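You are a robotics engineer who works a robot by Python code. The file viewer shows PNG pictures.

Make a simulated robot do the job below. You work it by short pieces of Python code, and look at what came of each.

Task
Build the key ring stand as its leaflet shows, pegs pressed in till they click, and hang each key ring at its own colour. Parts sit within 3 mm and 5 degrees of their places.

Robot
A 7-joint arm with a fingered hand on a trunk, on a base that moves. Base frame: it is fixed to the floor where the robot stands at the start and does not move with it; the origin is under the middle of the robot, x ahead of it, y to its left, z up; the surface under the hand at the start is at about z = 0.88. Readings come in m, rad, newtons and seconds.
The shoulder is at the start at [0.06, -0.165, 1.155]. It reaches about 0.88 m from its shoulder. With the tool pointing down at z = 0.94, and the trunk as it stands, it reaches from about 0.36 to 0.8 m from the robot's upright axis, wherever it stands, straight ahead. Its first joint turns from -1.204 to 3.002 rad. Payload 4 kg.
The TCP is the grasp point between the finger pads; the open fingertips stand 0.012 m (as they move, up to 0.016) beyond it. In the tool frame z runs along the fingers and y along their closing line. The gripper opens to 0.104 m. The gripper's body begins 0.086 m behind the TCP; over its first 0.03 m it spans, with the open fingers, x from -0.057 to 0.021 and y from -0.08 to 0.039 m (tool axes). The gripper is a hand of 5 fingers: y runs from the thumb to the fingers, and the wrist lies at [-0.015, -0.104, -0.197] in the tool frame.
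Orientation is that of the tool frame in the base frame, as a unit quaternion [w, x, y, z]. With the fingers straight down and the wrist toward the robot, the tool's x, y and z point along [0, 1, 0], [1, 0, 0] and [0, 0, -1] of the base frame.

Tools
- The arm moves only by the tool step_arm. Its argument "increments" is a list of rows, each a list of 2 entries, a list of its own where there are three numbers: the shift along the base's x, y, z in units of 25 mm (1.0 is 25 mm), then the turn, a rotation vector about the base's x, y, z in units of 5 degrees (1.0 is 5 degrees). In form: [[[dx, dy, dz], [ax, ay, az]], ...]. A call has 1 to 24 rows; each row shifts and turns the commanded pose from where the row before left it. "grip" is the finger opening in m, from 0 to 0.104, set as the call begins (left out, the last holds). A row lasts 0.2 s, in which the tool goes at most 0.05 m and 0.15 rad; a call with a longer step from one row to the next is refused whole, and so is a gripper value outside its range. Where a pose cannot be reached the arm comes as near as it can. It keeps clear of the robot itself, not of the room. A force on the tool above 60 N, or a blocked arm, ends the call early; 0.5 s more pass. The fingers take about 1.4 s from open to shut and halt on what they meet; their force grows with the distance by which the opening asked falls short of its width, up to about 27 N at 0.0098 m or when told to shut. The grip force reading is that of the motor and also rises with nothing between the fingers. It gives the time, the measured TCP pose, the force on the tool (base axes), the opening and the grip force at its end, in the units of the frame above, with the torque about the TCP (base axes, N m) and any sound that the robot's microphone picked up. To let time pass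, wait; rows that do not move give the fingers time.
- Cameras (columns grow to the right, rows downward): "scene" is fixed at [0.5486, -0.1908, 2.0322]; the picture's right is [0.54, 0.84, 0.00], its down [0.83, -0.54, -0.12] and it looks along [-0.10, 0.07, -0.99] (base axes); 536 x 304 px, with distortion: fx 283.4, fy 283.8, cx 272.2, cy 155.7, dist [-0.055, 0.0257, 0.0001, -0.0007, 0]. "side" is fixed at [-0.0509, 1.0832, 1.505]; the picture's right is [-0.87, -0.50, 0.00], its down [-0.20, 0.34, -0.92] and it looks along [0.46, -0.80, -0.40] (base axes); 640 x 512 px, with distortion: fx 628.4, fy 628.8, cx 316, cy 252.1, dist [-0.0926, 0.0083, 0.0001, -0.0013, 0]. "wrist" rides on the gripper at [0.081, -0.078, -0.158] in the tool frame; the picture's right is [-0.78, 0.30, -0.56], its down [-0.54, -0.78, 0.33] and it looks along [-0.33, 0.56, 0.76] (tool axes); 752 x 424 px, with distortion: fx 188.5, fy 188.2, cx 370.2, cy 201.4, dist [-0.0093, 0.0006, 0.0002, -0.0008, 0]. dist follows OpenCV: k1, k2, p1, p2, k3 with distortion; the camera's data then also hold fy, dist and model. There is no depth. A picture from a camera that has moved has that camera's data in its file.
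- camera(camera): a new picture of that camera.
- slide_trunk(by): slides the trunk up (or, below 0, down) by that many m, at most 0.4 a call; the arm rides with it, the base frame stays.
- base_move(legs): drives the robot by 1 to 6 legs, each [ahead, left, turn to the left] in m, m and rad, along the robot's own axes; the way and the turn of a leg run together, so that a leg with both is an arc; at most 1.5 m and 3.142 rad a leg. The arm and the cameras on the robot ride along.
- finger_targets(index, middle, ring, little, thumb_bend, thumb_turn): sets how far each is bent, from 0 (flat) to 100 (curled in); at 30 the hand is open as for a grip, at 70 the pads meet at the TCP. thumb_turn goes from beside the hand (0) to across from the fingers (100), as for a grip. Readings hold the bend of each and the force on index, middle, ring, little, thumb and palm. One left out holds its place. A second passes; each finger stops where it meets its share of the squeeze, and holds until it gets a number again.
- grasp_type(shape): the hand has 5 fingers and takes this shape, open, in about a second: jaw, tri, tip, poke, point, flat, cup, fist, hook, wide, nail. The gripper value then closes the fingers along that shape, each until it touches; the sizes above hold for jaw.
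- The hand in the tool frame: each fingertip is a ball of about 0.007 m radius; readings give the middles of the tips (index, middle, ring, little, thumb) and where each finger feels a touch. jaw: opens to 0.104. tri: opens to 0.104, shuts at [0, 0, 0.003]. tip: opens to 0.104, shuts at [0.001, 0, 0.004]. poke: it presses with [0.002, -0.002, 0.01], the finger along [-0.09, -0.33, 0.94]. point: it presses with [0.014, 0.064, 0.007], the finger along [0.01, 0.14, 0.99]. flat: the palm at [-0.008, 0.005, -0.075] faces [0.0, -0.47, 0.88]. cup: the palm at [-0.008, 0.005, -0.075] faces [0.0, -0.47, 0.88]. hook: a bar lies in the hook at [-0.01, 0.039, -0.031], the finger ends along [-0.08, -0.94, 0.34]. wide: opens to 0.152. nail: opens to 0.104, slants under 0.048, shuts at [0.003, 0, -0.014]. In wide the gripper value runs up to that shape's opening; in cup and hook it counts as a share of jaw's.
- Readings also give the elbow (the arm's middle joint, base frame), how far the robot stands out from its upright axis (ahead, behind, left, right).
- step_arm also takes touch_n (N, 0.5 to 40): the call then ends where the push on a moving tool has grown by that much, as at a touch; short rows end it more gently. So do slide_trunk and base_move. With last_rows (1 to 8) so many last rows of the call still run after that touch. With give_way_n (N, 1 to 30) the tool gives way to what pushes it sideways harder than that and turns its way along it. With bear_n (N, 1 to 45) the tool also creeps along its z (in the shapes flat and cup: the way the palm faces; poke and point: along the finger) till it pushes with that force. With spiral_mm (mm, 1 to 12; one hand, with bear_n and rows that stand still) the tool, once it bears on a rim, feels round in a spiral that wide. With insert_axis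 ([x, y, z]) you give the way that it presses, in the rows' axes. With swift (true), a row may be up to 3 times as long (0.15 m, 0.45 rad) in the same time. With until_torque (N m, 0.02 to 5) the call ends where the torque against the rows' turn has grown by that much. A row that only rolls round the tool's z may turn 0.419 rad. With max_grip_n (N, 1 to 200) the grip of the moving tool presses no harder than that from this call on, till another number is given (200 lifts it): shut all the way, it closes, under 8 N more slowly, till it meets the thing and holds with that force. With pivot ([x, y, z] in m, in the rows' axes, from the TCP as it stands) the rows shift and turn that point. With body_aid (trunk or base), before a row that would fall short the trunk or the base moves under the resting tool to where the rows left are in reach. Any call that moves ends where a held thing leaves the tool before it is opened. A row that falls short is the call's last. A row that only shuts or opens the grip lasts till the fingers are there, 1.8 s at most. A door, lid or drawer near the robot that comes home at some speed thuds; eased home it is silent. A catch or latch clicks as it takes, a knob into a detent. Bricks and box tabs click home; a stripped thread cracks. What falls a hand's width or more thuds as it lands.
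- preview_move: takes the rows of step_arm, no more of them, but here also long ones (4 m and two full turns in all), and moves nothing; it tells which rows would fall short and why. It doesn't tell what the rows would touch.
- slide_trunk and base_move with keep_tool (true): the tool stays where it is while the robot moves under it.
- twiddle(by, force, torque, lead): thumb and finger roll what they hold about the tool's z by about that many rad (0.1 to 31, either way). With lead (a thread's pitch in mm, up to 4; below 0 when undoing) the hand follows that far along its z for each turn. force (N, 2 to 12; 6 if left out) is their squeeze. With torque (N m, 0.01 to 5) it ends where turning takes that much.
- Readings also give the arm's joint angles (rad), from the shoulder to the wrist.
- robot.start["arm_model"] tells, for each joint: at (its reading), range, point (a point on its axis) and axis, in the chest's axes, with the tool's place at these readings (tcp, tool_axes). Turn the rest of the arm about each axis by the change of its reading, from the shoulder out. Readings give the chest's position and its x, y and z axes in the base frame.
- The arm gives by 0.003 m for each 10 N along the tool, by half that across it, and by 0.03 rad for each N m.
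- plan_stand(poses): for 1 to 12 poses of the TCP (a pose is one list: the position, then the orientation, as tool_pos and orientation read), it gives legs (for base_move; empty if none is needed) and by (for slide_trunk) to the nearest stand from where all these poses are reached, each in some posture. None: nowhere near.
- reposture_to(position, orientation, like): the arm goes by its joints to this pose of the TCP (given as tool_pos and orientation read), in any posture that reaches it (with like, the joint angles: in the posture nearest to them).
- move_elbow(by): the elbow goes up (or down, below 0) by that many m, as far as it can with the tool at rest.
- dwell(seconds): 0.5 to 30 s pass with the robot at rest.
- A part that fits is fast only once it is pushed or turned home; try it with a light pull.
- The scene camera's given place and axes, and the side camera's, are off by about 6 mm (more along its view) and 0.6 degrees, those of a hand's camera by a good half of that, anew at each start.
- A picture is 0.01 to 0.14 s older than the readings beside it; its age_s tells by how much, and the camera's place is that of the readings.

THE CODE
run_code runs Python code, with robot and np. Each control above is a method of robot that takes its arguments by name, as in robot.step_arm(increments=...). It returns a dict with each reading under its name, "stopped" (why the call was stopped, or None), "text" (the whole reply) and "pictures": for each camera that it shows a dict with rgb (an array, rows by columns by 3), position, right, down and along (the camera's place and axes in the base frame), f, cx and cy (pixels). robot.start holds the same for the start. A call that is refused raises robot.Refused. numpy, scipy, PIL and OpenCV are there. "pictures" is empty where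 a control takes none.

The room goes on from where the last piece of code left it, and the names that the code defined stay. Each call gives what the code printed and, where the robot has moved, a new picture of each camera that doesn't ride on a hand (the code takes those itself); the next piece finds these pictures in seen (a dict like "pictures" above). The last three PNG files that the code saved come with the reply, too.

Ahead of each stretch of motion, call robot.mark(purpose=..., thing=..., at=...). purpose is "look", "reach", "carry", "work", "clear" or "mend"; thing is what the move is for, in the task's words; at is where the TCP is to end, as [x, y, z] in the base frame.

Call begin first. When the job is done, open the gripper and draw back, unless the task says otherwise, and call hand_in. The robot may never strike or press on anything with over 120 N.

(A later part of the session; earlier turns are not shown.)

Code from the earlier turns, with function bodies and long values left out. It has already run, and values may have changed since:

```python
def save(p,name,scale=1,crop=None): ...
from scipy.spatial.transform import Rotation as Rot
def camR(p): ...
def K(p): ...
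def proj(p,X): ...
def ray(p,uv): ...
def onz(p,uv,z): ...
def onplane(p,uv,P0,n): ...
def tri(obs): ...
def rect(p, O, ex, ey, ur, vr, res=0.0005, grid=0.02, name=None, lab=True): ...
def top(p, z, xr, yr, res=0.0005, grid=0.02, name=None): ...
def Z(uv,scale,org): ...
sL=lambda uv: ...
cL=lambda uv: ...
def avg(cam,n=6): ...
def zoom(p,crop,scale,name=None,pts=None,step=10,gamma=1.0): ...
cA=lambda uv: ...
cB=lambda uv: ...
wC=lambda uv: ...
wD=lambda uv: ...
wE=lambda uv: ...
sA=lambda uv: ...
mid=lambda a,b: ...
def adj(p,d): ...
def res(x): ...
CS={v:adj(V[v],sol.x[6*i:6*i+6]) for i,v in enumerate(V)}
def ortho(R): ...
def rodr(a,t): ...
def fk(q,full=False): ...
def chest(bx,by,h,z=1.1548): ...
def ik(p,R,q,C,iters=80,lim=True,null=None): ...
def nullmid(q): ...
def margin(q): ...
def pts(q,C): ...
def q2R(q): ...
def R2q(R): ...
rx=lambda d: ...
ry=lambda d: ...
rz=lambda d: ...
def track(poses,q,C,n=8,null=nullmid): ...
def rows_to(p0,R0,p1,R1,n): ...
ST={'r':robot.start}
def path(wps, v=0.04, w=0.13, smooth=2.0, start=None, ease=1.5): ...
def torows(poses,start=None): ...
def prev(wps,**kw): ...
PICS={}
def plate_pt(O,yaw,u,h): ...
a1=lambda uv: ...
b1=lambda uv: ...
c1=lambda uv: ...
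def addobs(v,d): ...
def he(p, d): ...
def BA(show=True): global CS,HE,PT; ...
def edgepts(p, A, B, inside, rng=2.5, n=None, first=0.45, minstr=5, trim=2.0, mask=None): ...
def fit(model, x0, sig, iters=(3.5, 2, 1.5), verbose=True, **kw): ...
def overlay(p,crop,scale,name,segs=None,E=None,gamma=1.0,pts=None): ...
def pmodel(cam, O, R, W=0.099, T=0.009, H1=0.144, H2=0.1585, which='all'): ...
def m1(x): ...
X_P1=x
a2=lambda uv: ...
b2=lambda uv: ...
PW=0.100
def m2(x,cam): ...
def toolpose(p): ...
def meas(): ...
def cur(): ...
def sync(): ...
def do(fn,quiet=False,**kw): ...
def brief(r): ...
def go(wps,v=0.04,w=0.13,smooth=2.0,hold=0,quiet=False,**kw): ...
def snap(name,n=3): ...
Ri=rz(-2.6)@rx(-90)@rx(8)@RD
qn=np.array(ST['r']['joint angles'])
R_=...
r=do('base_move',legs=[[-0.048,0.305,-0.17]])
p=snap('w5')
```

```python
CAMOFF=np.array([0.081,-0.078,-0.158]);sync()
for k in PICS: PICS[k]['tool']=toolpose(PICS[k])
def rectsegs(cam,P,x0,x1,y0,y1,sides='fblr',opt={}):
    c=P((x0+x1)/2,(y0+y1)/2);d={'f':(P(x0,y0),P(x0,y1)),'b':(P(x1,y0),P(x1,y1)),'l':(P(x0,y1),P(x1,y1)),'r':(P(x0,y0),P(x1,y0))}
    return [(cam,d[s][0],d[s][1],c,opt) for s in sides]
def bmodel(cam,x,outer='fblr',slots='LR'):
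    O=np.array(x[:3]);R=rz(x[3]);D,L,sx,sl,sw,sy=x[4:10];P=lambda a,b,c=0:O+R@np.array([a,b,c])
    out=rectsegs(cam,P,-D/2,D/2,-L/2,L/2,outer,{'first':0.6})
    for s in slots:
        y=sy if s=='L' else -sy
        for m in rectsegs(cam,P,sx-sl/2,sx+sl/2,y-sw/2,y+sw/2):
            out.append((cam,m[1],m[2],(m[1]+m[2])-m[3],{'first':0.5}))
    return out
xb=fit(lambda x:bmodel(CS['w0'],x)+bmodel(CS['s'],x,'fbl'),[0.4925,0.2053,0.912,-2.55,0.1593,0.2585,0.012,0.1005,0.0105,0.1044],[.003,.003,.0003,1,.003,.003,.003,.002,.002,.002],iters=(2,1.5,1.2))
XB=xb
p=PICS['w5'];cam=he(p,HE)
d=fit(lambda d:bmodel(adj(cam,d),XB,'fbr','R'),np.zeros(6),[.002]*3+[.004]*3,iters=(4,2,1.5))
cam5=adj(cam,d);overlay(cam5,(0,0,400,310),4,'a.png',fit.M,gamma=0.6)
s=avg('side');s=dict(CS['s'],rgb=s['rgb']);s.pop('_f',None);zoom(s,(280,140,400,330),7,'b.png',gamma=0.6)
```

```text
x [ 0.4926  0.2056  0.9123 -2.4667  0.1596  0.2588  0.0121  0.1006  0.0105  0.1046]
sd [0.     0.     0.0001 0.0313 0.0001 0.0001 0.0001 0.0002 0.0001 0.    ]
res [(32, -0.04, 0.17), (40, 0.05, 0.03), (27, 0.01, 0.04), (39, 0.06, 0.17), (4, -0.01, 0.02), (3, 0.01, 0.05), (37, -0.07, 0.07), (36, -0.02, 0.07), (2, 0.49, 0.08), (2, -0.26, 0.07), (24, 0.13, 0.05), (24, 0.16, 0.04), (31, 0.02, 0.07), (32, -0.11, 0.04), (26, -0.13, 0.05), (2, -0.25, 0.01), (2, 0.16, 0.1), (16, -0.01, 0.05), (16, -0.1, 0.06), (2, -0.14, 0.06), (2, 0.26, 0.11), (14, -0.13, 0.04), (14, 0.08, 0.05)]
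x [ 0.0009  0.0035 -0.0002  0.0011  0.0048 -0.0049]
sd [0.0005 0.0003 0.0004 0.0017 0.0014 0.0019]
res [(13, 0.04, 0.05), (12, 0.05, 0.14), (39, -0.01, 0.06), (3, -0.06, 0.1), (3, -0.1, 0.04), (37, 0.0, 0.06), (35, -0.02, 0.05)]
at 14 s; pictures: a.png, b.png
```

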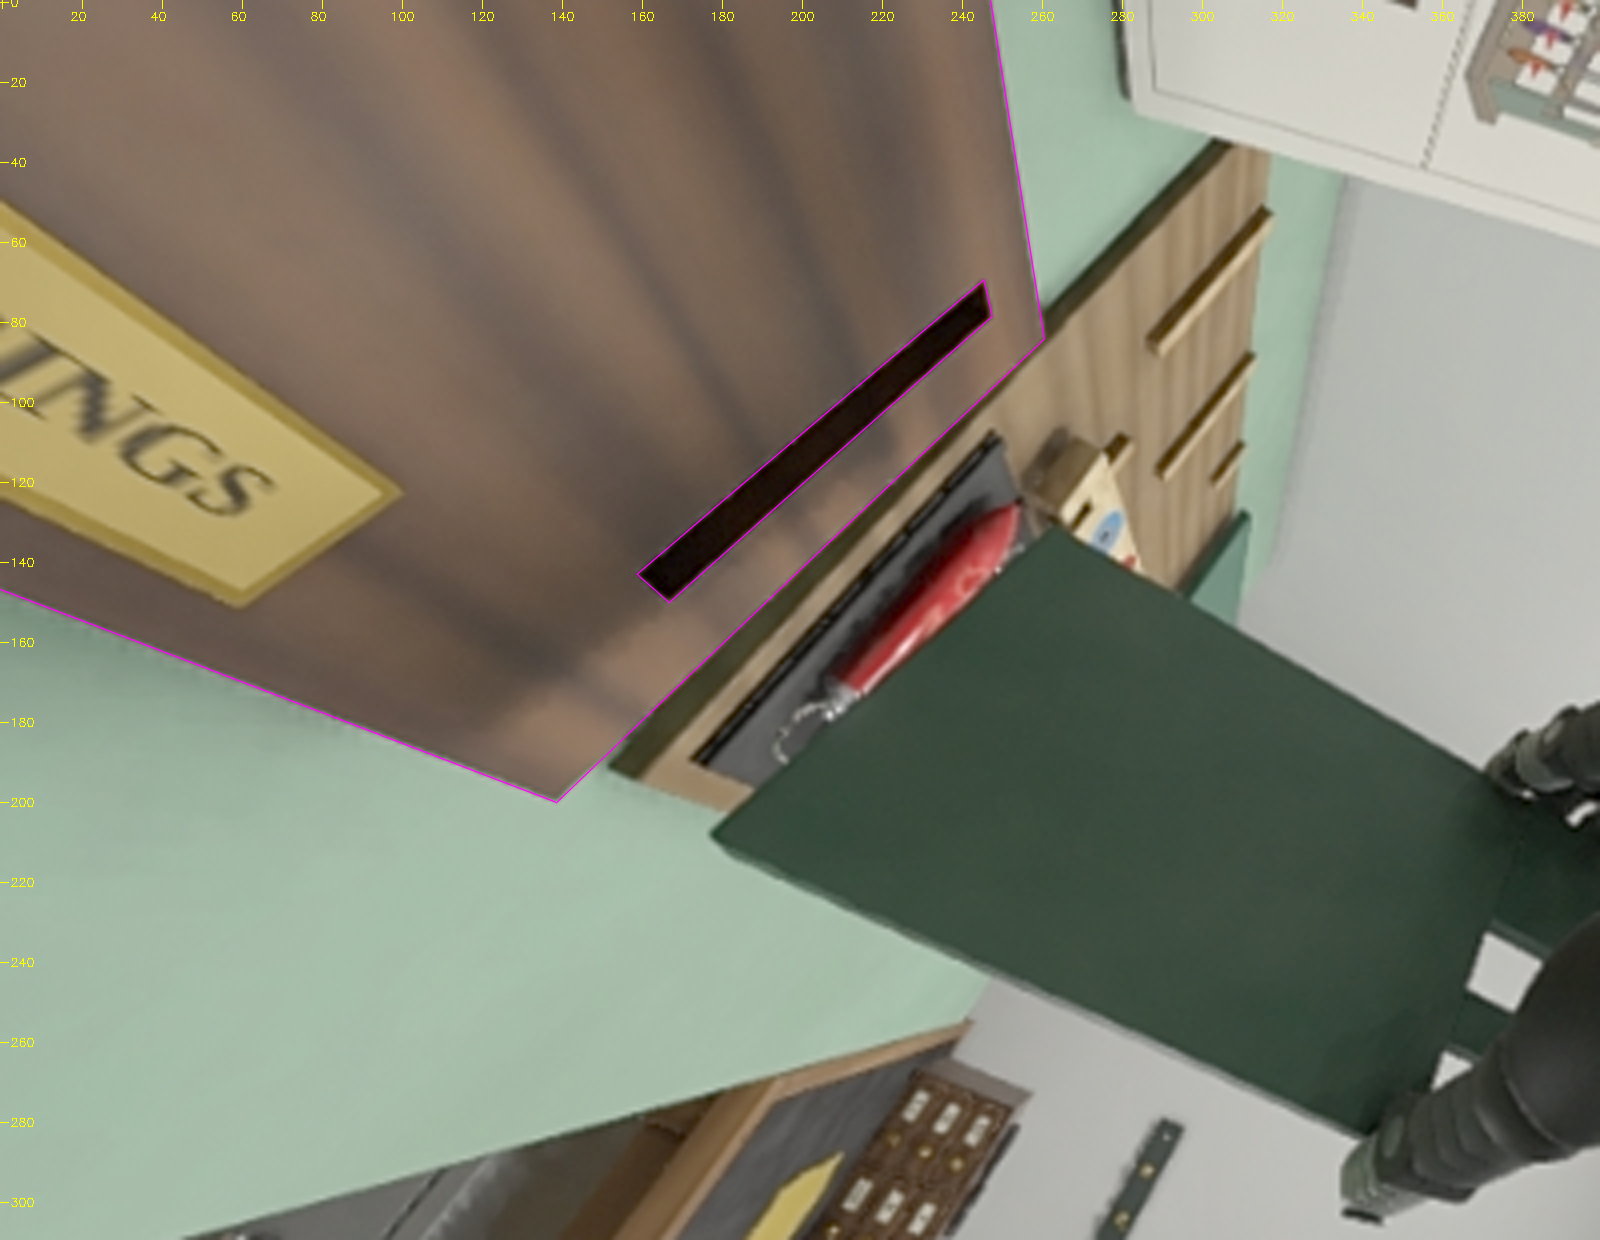

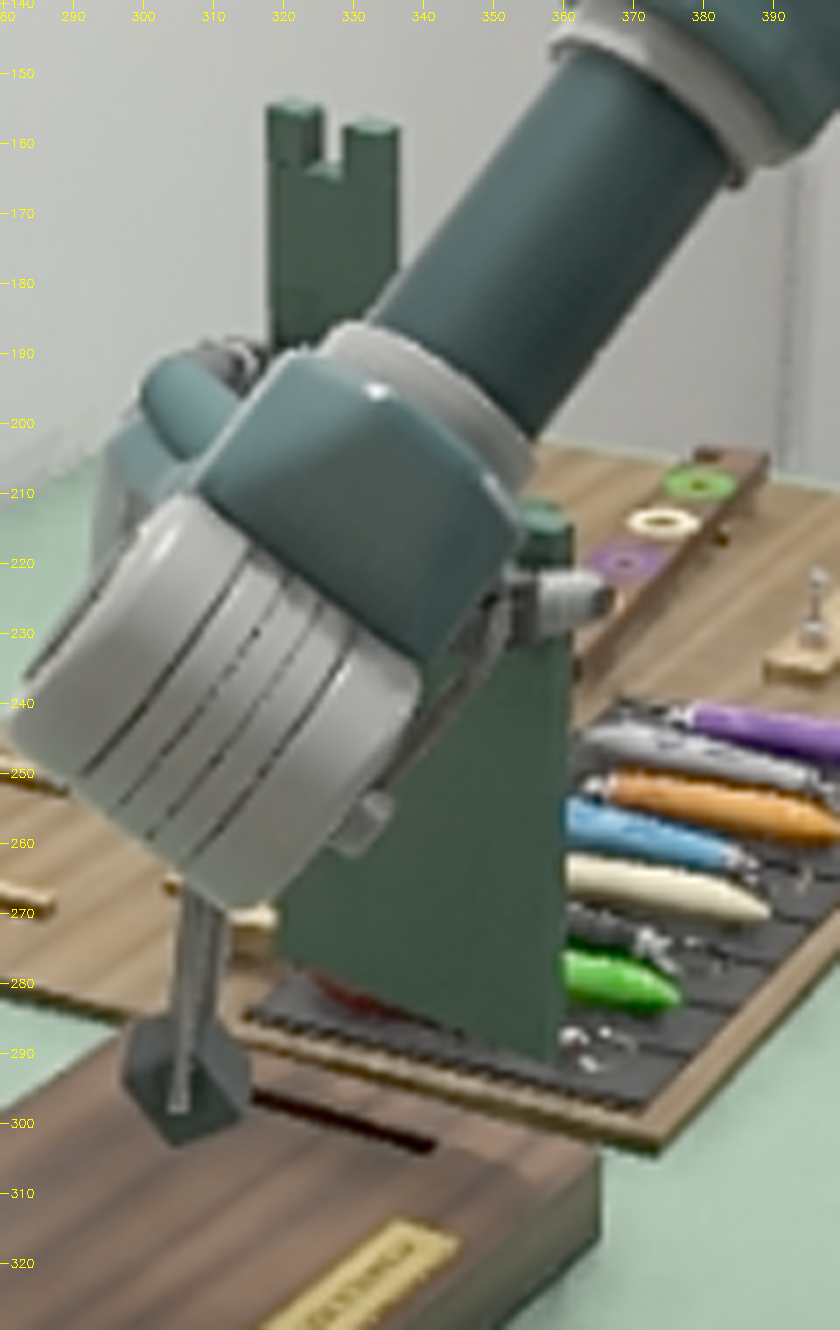

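```python
def getfix(name):
    s=avg({'s':'side','c':'scene'}[name],4);q=dict(CS[name],rgb=s['rgb']);q.pop('_f',None);return q
# where the plate's foot really ends (silhouette), from the view where it lay flat
O1=X_P1[:3];R1=rz(X_P1[3])@np.array([[1,0,0],[0,-1,0],[0,0,1.]])
def mb(x):
    P=lambda u,h,n=0:O1+R1@np.array([u,h,n]);return [(CS[k],P(0.005,x[0],-0.0012),P(0.095,x[0],-0.0012),P(0.05,-0.05),{'first':0.6}) for k in ('w1',)]
hb=fit(mb,[-0.001],[0.003],iters=(2,1.5))[0]
H1=0.1434-hb;H2=0.1583-hb;U=[0.0136,0.0262,0.0399,0.0598];print(H1,H2)
R_up=np.array([[1,0,0],[0,0,1],[0,1,0.]]).T  # columns u,h,n (left-handed is fine)
def plate_segs_w(cam,P,T):
    c=P(0.05,0.07)
    return [(cam,P(0.004,0,-0.0012),P(0.096,0,-0.0012),c,{'first':0.8}),(cam,P(PW,0.008),P(PW,0.125),c,{'first':0.8}),(cam,P(0,0.01,-T),P(0,0.12,-T),P(-0.05,0.07,-T),{'first':0.6}),
      (cam,P(0,0.01),P(0,0.125),c,{'first':0.1,'minstr':3}),(cam,P(U[2]+.001,H1),P(U[3]-0.004,H1),c,{'first':0.8}),(cam,P(U[3],H1+.002,-T),P(U[3],H1+0.016,-T),P(0.1,0.15,-T),{'first':0.8}),(cam,P(U[2],H1+.001),P(U[2],H1+0.012),P(0,0.15),{'first':0.8})]
def plate_segs_s(cam,P,T,Ht):
    return [(cam,P(PW,0.2),P(PW,Ht),P(0,0.2),{'first':0.8}),(cam,P(U[3],0.215,-T),P(U[3],Ht,-T),P(1,0.2,-T),{'first':0.8}),(cam,P(0,0.06,-T),P(0,0.125,-T),P(1,0.2,-T),{'first':0.8}),(cam,P(0.004,0,-0.0012),P(0.096,0,-0.0012),P(0,1),{'first':0.6}),
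       (cam,P(U[3],Ht),P(U[3]+0.013,Ht),P(0.08,0),{'first':0.5,'trim':1}),(cam,P(PW-0.013,Ht),P(PW,Ht),P(0.08,0),{'first':0.5,'trim':1})]
def platePose(x,R0): 
    R=Rot.from_rotvec(x[3:6]).as_matrix()@R0;C=np.array(x[:3]);return (lambda u,h,n=0:C+R@np.array([u-0.05,h,n])),R
tp,tR=toolpose(cam5)
# plate in the tool, as grasped
Rrel=PICS['w2']['tool'][1].T@R1;prel=toolpose(CS['w2'])[1].T@(O1+R1@[0.05,hb,0]-toolpose(CS['w2'])[0]);print(prel)
R0=tR@Rrel;s5=getfix('s')
def mp(x):
    P,R=platePose(x,R0);return plate_segs_w(cam5,P,x[6])+plate_segs_s(s5,P,x[6],x[7])
x=fit(mp,np.r_[tp+tR@prel,0,0,0,0.0095,0.254],[.004]*3+[.03]*3+[.001,.003],iters=(5,3,1.5,1.2))
overlay(cam5,(160,110,420,310),6,'a.png',fit.M,gamma=0.5);overlay(s5,(280,140,400,330),6,'b.png',fit.M,gamma=0.6)
P,R=platePose(x,R0);print(R,tR.T@(x[:3]-tp))
```

```text
x [-0.0024]
sd [0.0001]
res [(27, 0.0, 0.04)]
0.1458244676243139 0.1607244676243139
[ 0.1411 -0.0004  0.0184]
x [ 0.463   0.0966  0.9495 -0.0337 -0.0083  0.0109  0.0081  0.2566]
sd [0.0001 0.0003 0.0001 0.0024 0.0008 0.0026 0.0003 0.0004]
res [(35, 0.08, 0.19), (37, -0.01, 0.12), (36, 0.05, 0.08), (21, 0.09, 0.11), (4, 0.39, 0.11), (4, -0.25, 0.01), (3, 0.09, 0.05), (9, -0.04, 0.04), (7, 0.18, 0.01), (10, 0.25, 0.25), (12, -0.03, 0.38), (2, 0.08, 0.04), (2, -0.12, 0.11)]
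[[ 0.9781 -0.0042  0.208 ]
 [-0.2077  0.0373  0.9775]
 [ 0.0119  0.9993 -0.0356]] [0.1418 0.0015 0.0241]
at 14 s; pictures: a.png, b.png
```

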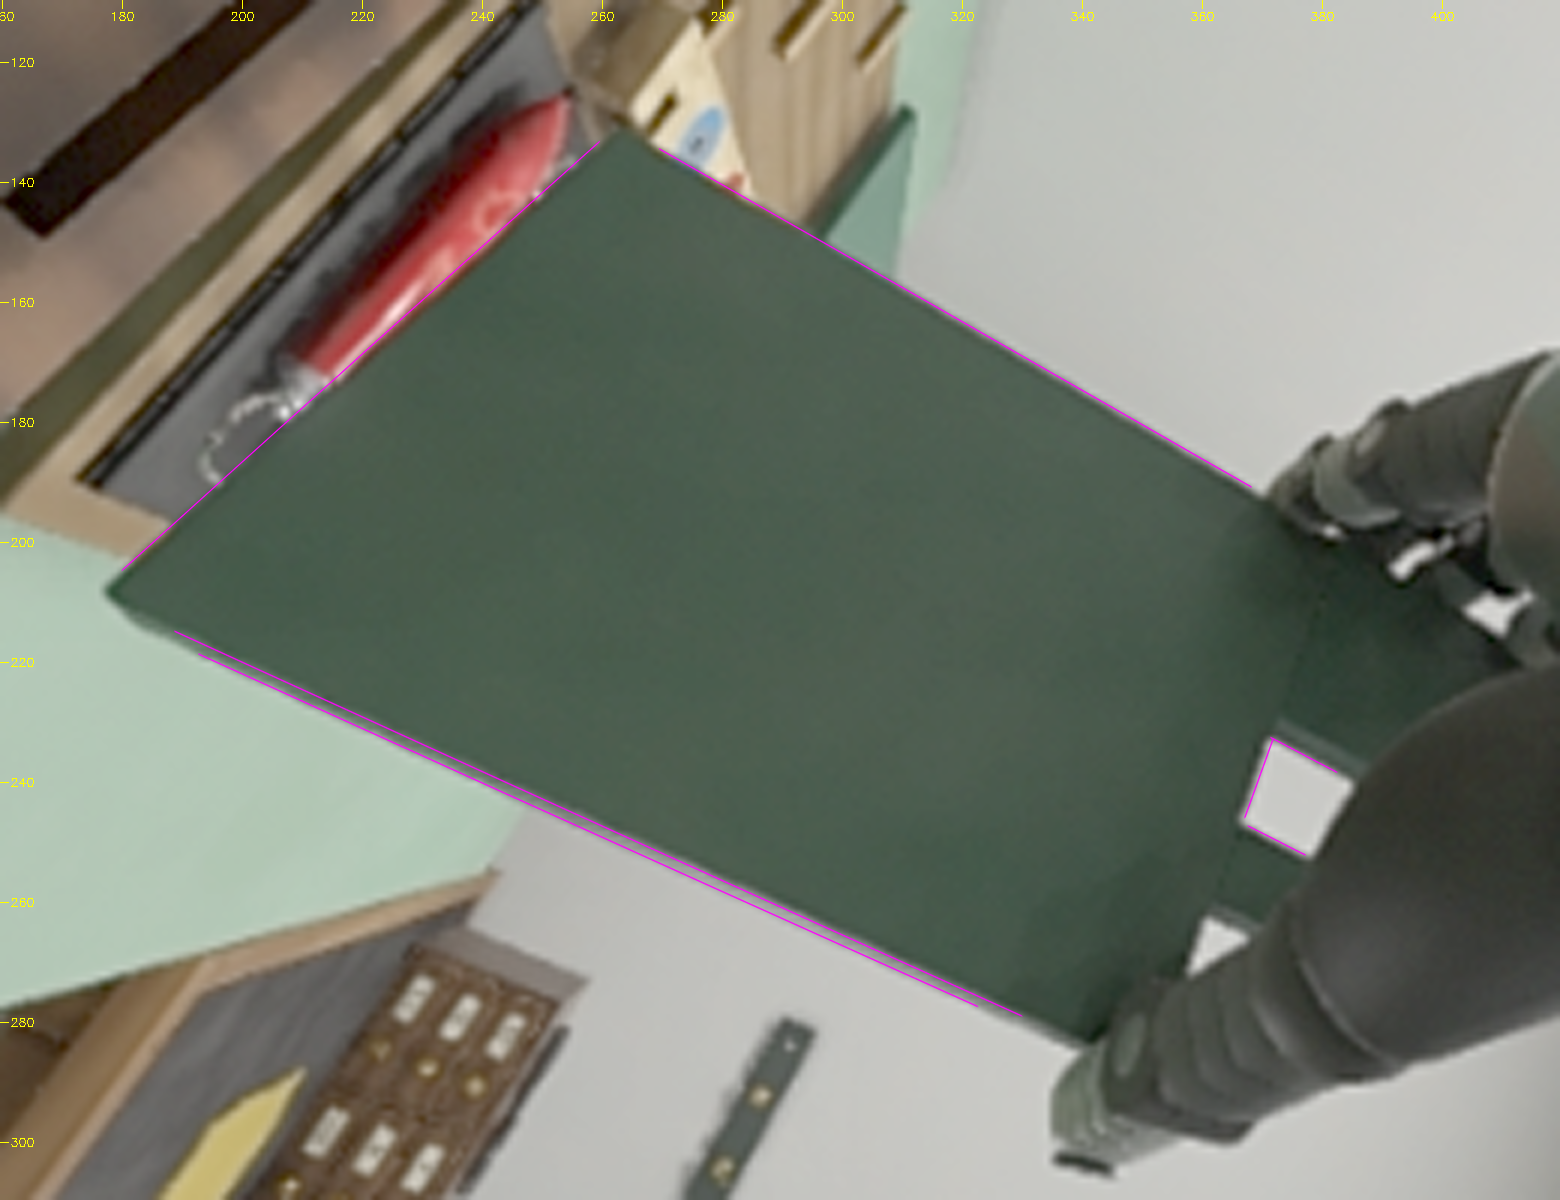

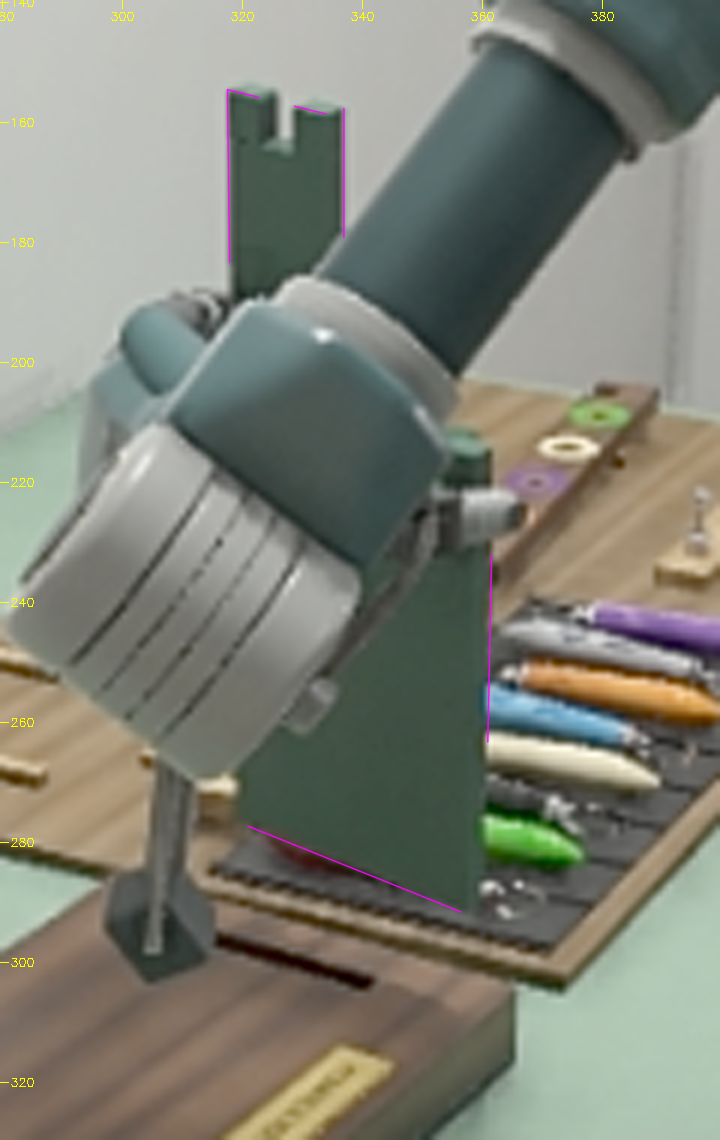

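```python
PT_=0.0099;PH=0.2566
RB=rz(XB[3]);OB=XB[:3].copy()
def slot(side): return OB+RB@np.array([XB[6],side*XB[9],0])
def retarget(C,R,Ct,Rt,tool_true):
    # move the tool so that a held body at (C,R) comes to (Ct,Rt); returns the pose in commanded terms
    dR=ortho(Rt@R.T);tp=tool_true;dp=Ct+dR@(tp-C)-tp
    p_,R_=cur();return p_+dp,dR@R_
Rt=RB@np.array([[1,0,0],[0,0,1],[0,1,0.]])
Ct=slot(-1)+RB@[0,PT_/2,0.006]
pt,Rn=retarget(x[:3],R,Ct,Rt,tp);print(pt,cur()[0]);prev([(pt,Rn),(pt-[0,0,0.028],Rn)])
HELD={'p':tR.T@(x[:3]-tp),'R':tR.T@R}
robot.mark(purpose='carry',thing='first side panel',at=pt.tolist())
r=go([(pt+[0,0,0.01],Rn),(pt,Rn)],v=0.02,w=0.07,hold=1)
def look_plate(name,side,slots):
    p=snap(name);cam=he(p,HE)
    d=fit(lambda d:bmodel(adj(cam,d),XB,*slots),look_plate.d,[.002]*3+[.004]*3,iters=(4,2,1.5));look_plate.d=d
    cam=adj(cam,d);M0=fit.M;tp,tR=toolpose(cam);R0=tR@HELD['R'];s5=getfix('s')
    def mp(x):
        P,R=platePose(x,R0);return plate_segs_w(cam,P,0.0085)+(plate_segs_s(s5,P,0.0085,PH) if side<0 else [])
    x=fit(mp,np.r_[tp+tR@HELD['p'],0,0,0],[.001]*3+[.008]*3,iters=(2.5,1.5,1.2))
    P,R=platePose(x,R0)
    print('foot rel slot mm',1000*RB.T@(x[:3]-slot(side)-RB@[0,PT_/2,0]),'rot deg',np.degrees(Rot.from_matrix(R@Rt.T).as_rotvec()))
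    overlay(cam,(100,60,420,310),5,'a.png',M0+fit.M,gamma=0.5);overlay(s5,(220,130,400,380),5,'b.png',fit.M,gamma=0.6)
    return x[:3],R,tp,cam
look_plate.d=d
C,R,tp,cam=look_plate('w6',-1,('fb','R'))
```

```text
[0.5012 0.104  1.0628] [0.463  0.1003 1.094 ]
5 rows; every row is in reach
t 15.6 | stopped None | tool_pos [0.5013, 0.1048, 1.0613] | ft_force [-0.9, -0.1, -1.1] | moment [0.01, 0.02, 0.0] | width 0.0971 | grip_force 27.2 | finger forces [13.4, 7.1, 3.8, 0.0, 24.0, 0.1] | joint angles [2.15, 0.014, -2.344, 1.838, -2.063, 1.854, -2.143] | elbow [0.2974, 0.0945, 1.3297]
    touch : [[0.0059, 0.051, 0.0001], [-0.0108, 0.0507, 0.0036], [-0.0266, 0.0508, 0.0007], None, [0.0017, -0.0492, -0.001]]
   err mm [-1.5  0.7 -0.1] deg [-0.08  0.06  0.16]
x [ 0.0027  0.0043  0.0011  0.0011  0.006  -0.0073]
sd [0.0004 0.0004 0.0003 0.0019 0.0015 0.0017]
res [(12, 0.0, 0.05), (18, 0.0, 0.1), (2, -0.03, 0.01), (2, -0.15, 0.04), (39, 0.07, 0.12), (38, -0.06, 0.12)]
x [0.4999 0.106  0.9195 0.0011 0.0045 0.0014]
sd [0.0001 0.0002 0.0001 0.002  0.001  0.0023]
res [(35, 0.06, 0.06), (37, -0.03, 0.03), (38, 0.01, 0.14), (28, 0.04, 0.1), (4, 0.33, 0.03), (4, 0.25, 0.01), (3, -0.23, 0.04), (9, -0.01, 0.1), (7, -0.38, 0.01), (9, 0.01, 0.09), (12, -0.94, 0.2), (2, 0.06, 0.01), (2, 0.1, 0.07)]
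foot rel slot mm [-0.5412  0.5134  7.2072] rot deg [0.0307 0.3688 0.0914]
at 16 s; pictures: scene, side, a.png, b.png
```

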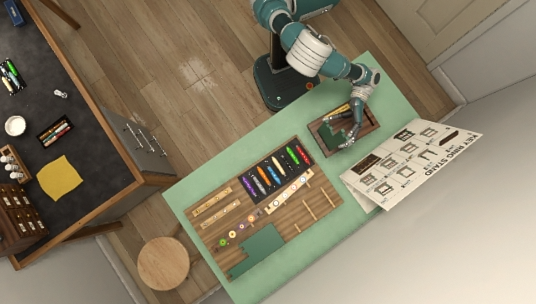

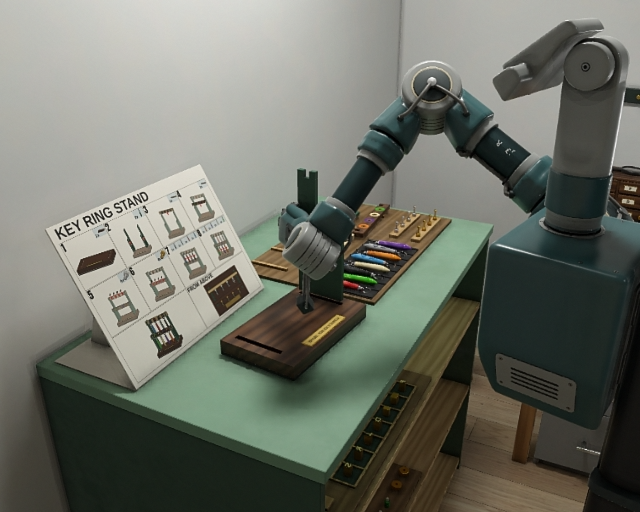

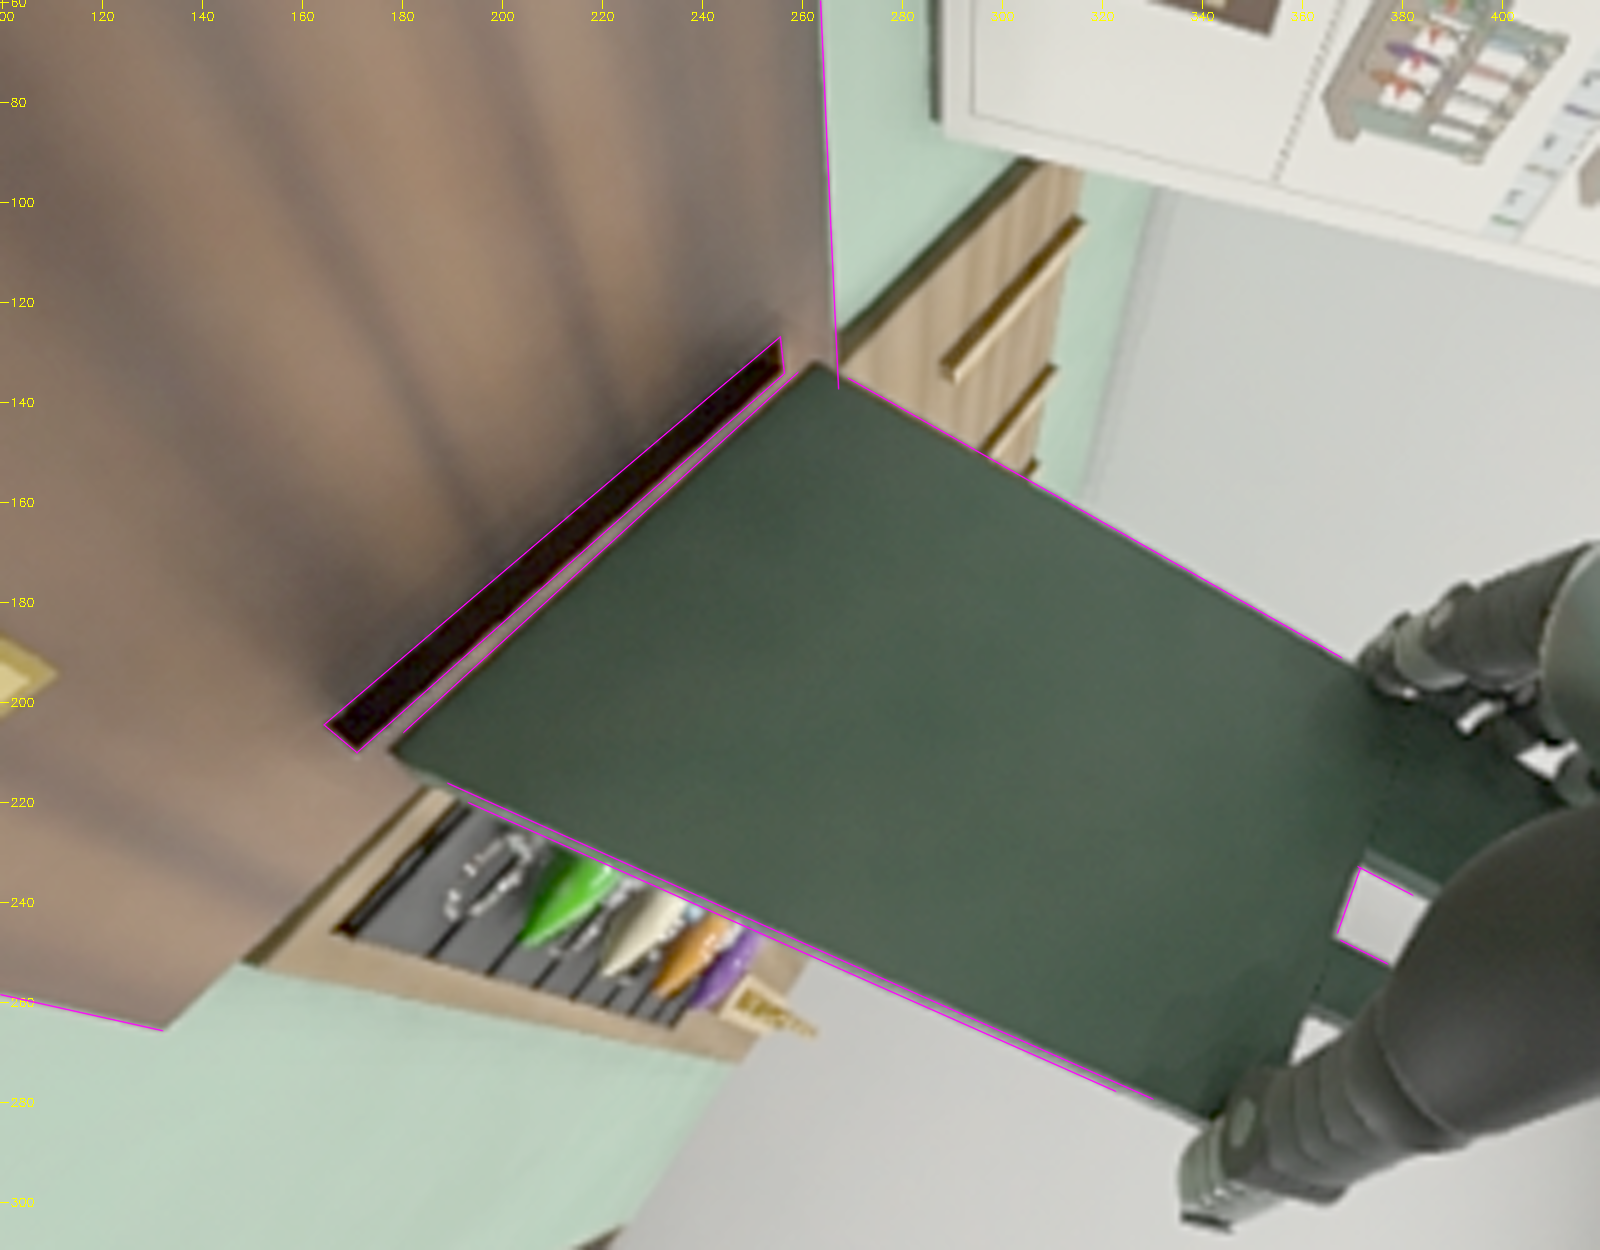

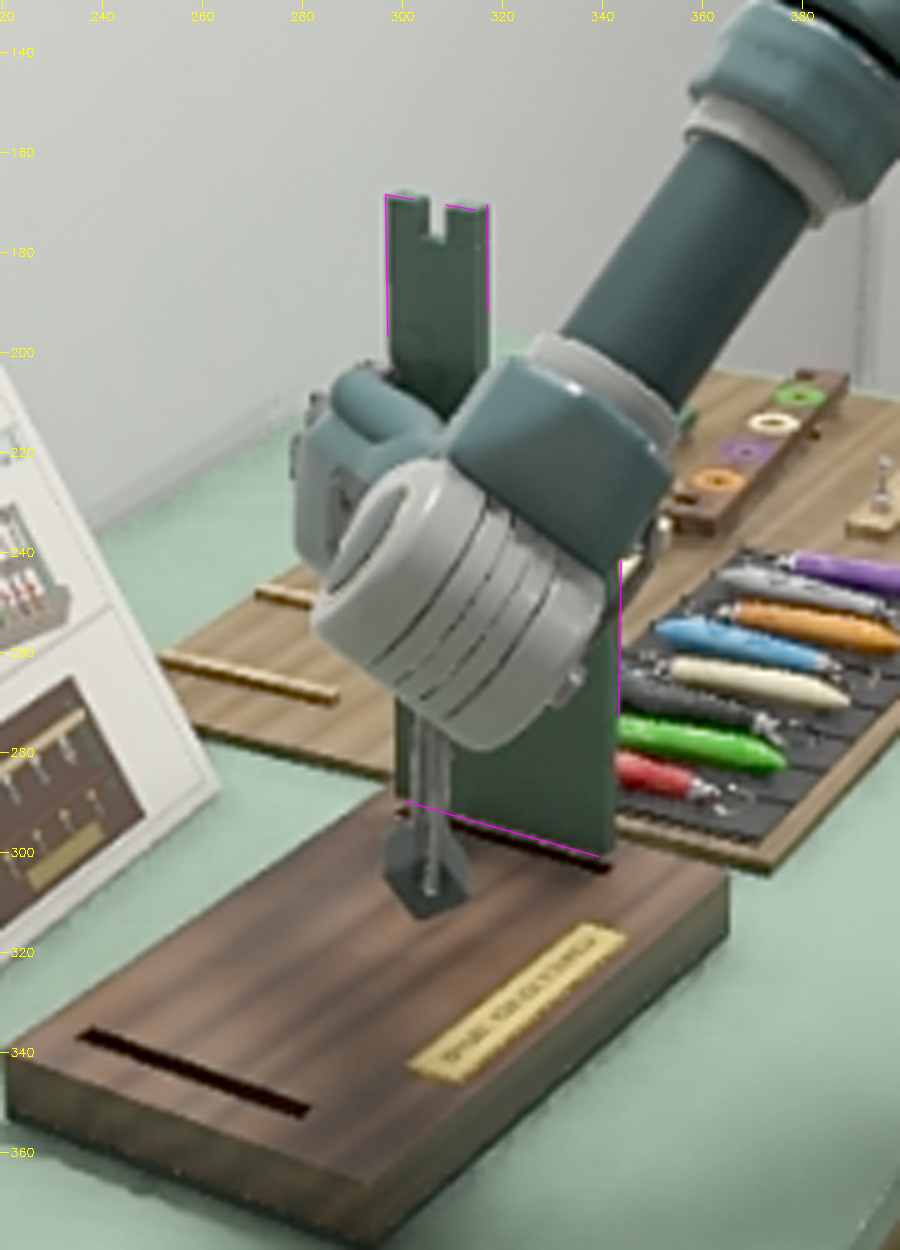

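```python
pt,Rn=retarget(C,R,slot(-1)+RB@[0,PT_/2,0.003],Rt,tp)
robot.mark(purpose='work',thing='first side panel into the right slot',at=(pt-[0,0,0.025]).tolist())
z0=meas()[0][2]
r=go([(pt,Rn),(pt-[0,0,0.030],Rn)],v=0.004,touch_n=7,smooth=0.5)
print('sank',z0-meas()[0][2])
p=snap('w7');zoom(p,(100,60,420,310),5,'a.png',gamma=0.5)
```

```text
t 17.9 | stopped None | tool_pos [0.5007, 0.1045, 1.0294] | ft_force [2.2, -0.5, 2.6] | moment [0.0, -0.09, -0.02] | width 0.0974 | grip_force 27.2 | finger forces [13.0, 7.4, 4.5, 0.0, 23.6, 0.1] | joint angles [2.08, -0.014, -2.379, 1.82, -2.087, 1.859, -2.079] | elbow [0.3089, 0.1014, 1.3074]
    touch : [[0.0053, 0.0513, -0.0006], [-0.0114, 0.0509, 0.0041], [-0.0289, 0.0506, 0.0007], None, [-0.0012, -0.0494, 0.0]]
   err mm [-1.5  0.4  2.1] deg [-0.17 -0.06  0.24]
sank 0.03195861855593174
at 18 s; pictures: scene, side, a.png
```

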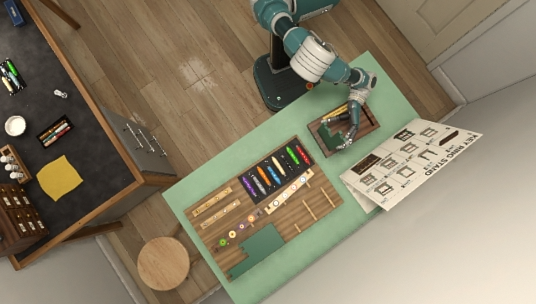

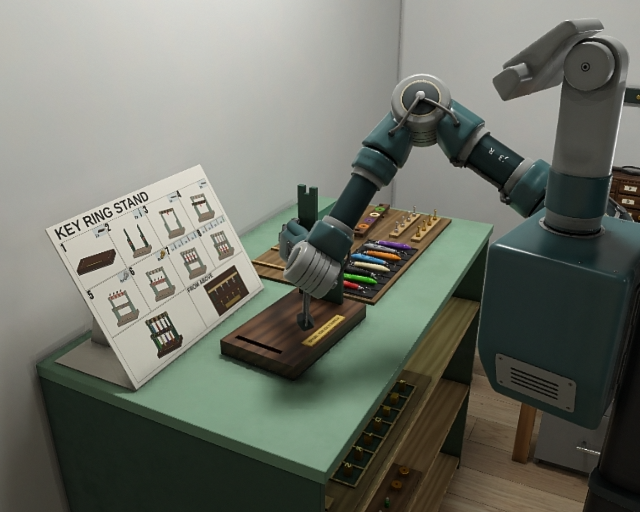

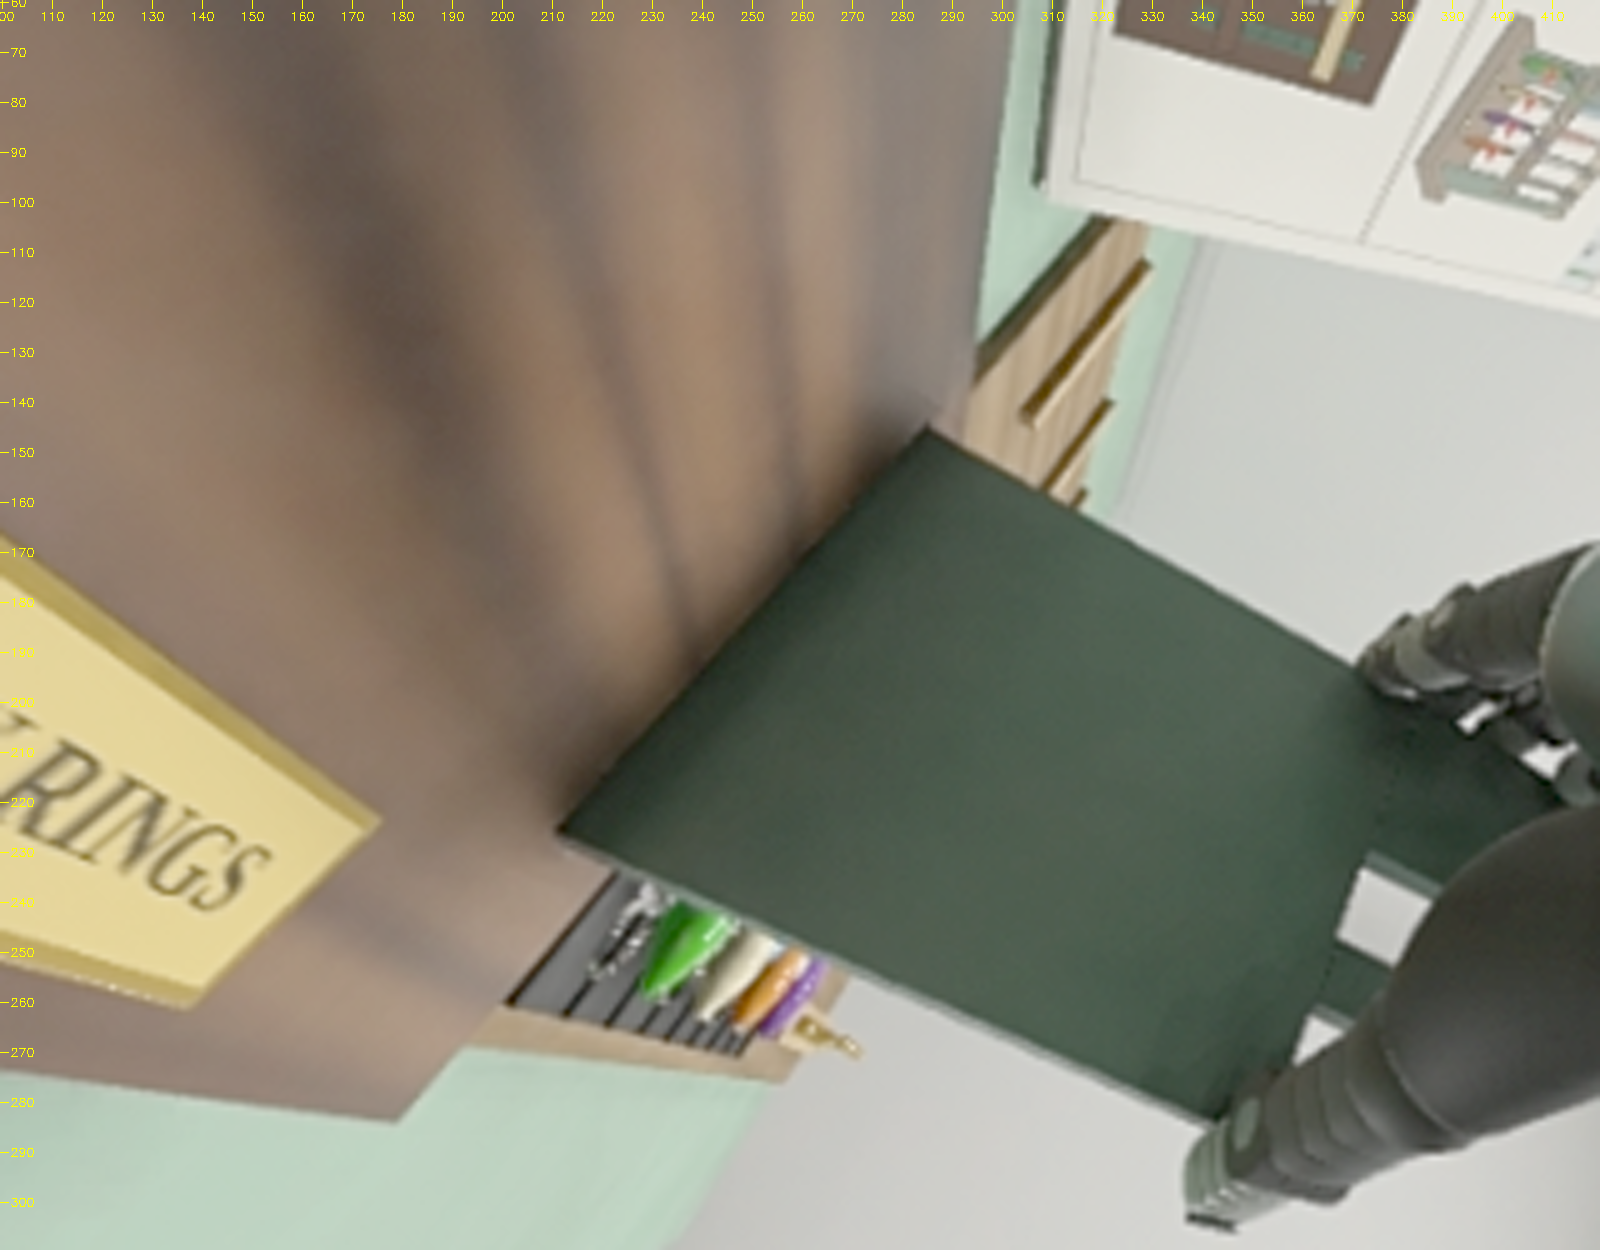

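```python
p_,R_=cur();z0=meas()[0][2]
r=go([(p_+[0.0003,0,-0.004],R_)],v=0.0015,touch_n=7,smooth=0.1)
print('sank',z0-meas()[0][2])
```

```text
t 18.8 | stopped None | tool_pos [0.502, 0.1051, 1.0279] | ft_force [1.0, -0.4, 9.0] | moment [-0.07, -0.25, 0.01] | width 0.0975 | grip_force 27.0 | finger forces [12.7, 7.6, 4.6, 0.0, 23.9, 0.1] | joint angles [2.073, -0.017, -2.384, 1.815, -2.093, 1.861, -2.072] | elbow [0.3115, 0.0975, 1.3071]
    touch : [[0.0035, 0.0504, 0.0004], [-0.0117, 0.0506, 0.0043], [-0.0289, 0.0522, 0.0006], None, [-0.0026, -0.0493, -0.0003]]
   err mm [-1.3  1.1  2.4] deg [-0.25 -0.5   0.15]
sank 0.0037190642033155807
at 19 s; pictures: scene, side
```

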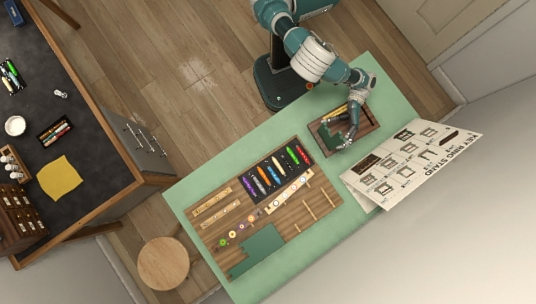

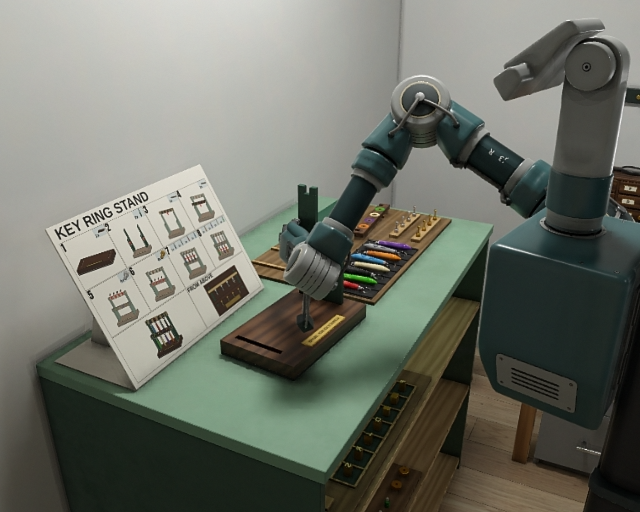

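```python
p=snap('w8');cam=he(p,HE)
def seated(cam,side,s5):
    def mp(x):
        c=adj(cam,x[6:12]);P,R=platePose(x,Rt);B=lambda a,b:OB+RB@np.array([a,b,0])
        sw=plate_segs_w(c,P,0.0085)[1:];sw[0]=(c,P(PW,0.03),P(PW,0.125),P(0,0),{'first':0.8});sw[1]=(c,P(0,0.03,-0.0085),P(0,0.12,-0.0085),P(-1,0,-0.0085),{'first':0.6});sw[2]=(c,P(0,0.03),P(0,0.12),P(1,0),{'first':0.1,'minstr':3})
        ss=plate_segs_s(s5,P,0.0085,PH);ss=ss[:2]+ss[4:]
        y=side*XB[9]+0.0052
        return sw+ss+bmodel(c,XB,'fb','')+[(c,B(XB[6]-0.048,y),B(XB[6]+0.048,y),B(0,1),{'first':0.5})]
    x=fit(mp,np.r_[slot(side)+RB@[0,PT_/2,-0.024],0,0,0,look_plate.d],[.0003,.0003,.004,.01,.01,.002,.002,.002,.002,.004,.004,.004],iters=(4,2,1.5))
    print('depth',x[2]-OB[2],'tilt',np.degrees(x[3:6]));return x
s5=getfix('s');x=seated(cam,-1,s5)
overlay(adj(cam,x[6:]),(100,60,420,310),5,'a.png',fit.M,gamma=0.5)
```

```text
x [ 0.5     0.1049  0.8874 -0.0034  0.0017 -0.0001  0.0018  0.004   0.0026 -0.0001  0.0074 -0.007 ]
sd [0.0001 0.0004 0.0002 0.0033 0.0017 0.0019 0.0002 0.0003 0.0003 0.0014 0.0011 0.0009]
res [(30, 0.05, 0.05), (34, -0.08, 0.15), (38, -0.05, 0.25), (4, 0.05, 0.01), (4, 0.08, 0.03), (3, -0.16, 0.01), (9, 0.0, 0.05), (6, 0.03, 0.0), (2, -0.15, 0.24), (2, -0.03, 0.08), (18, -0.01, 0.07), (21, -0.01, 0.1), (32, 0.01, 0.07)]
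depth -0.024839495507630205 tilt [-0.1951  0.0978 -0.0041]
at 19 s; pictures: a.png
```

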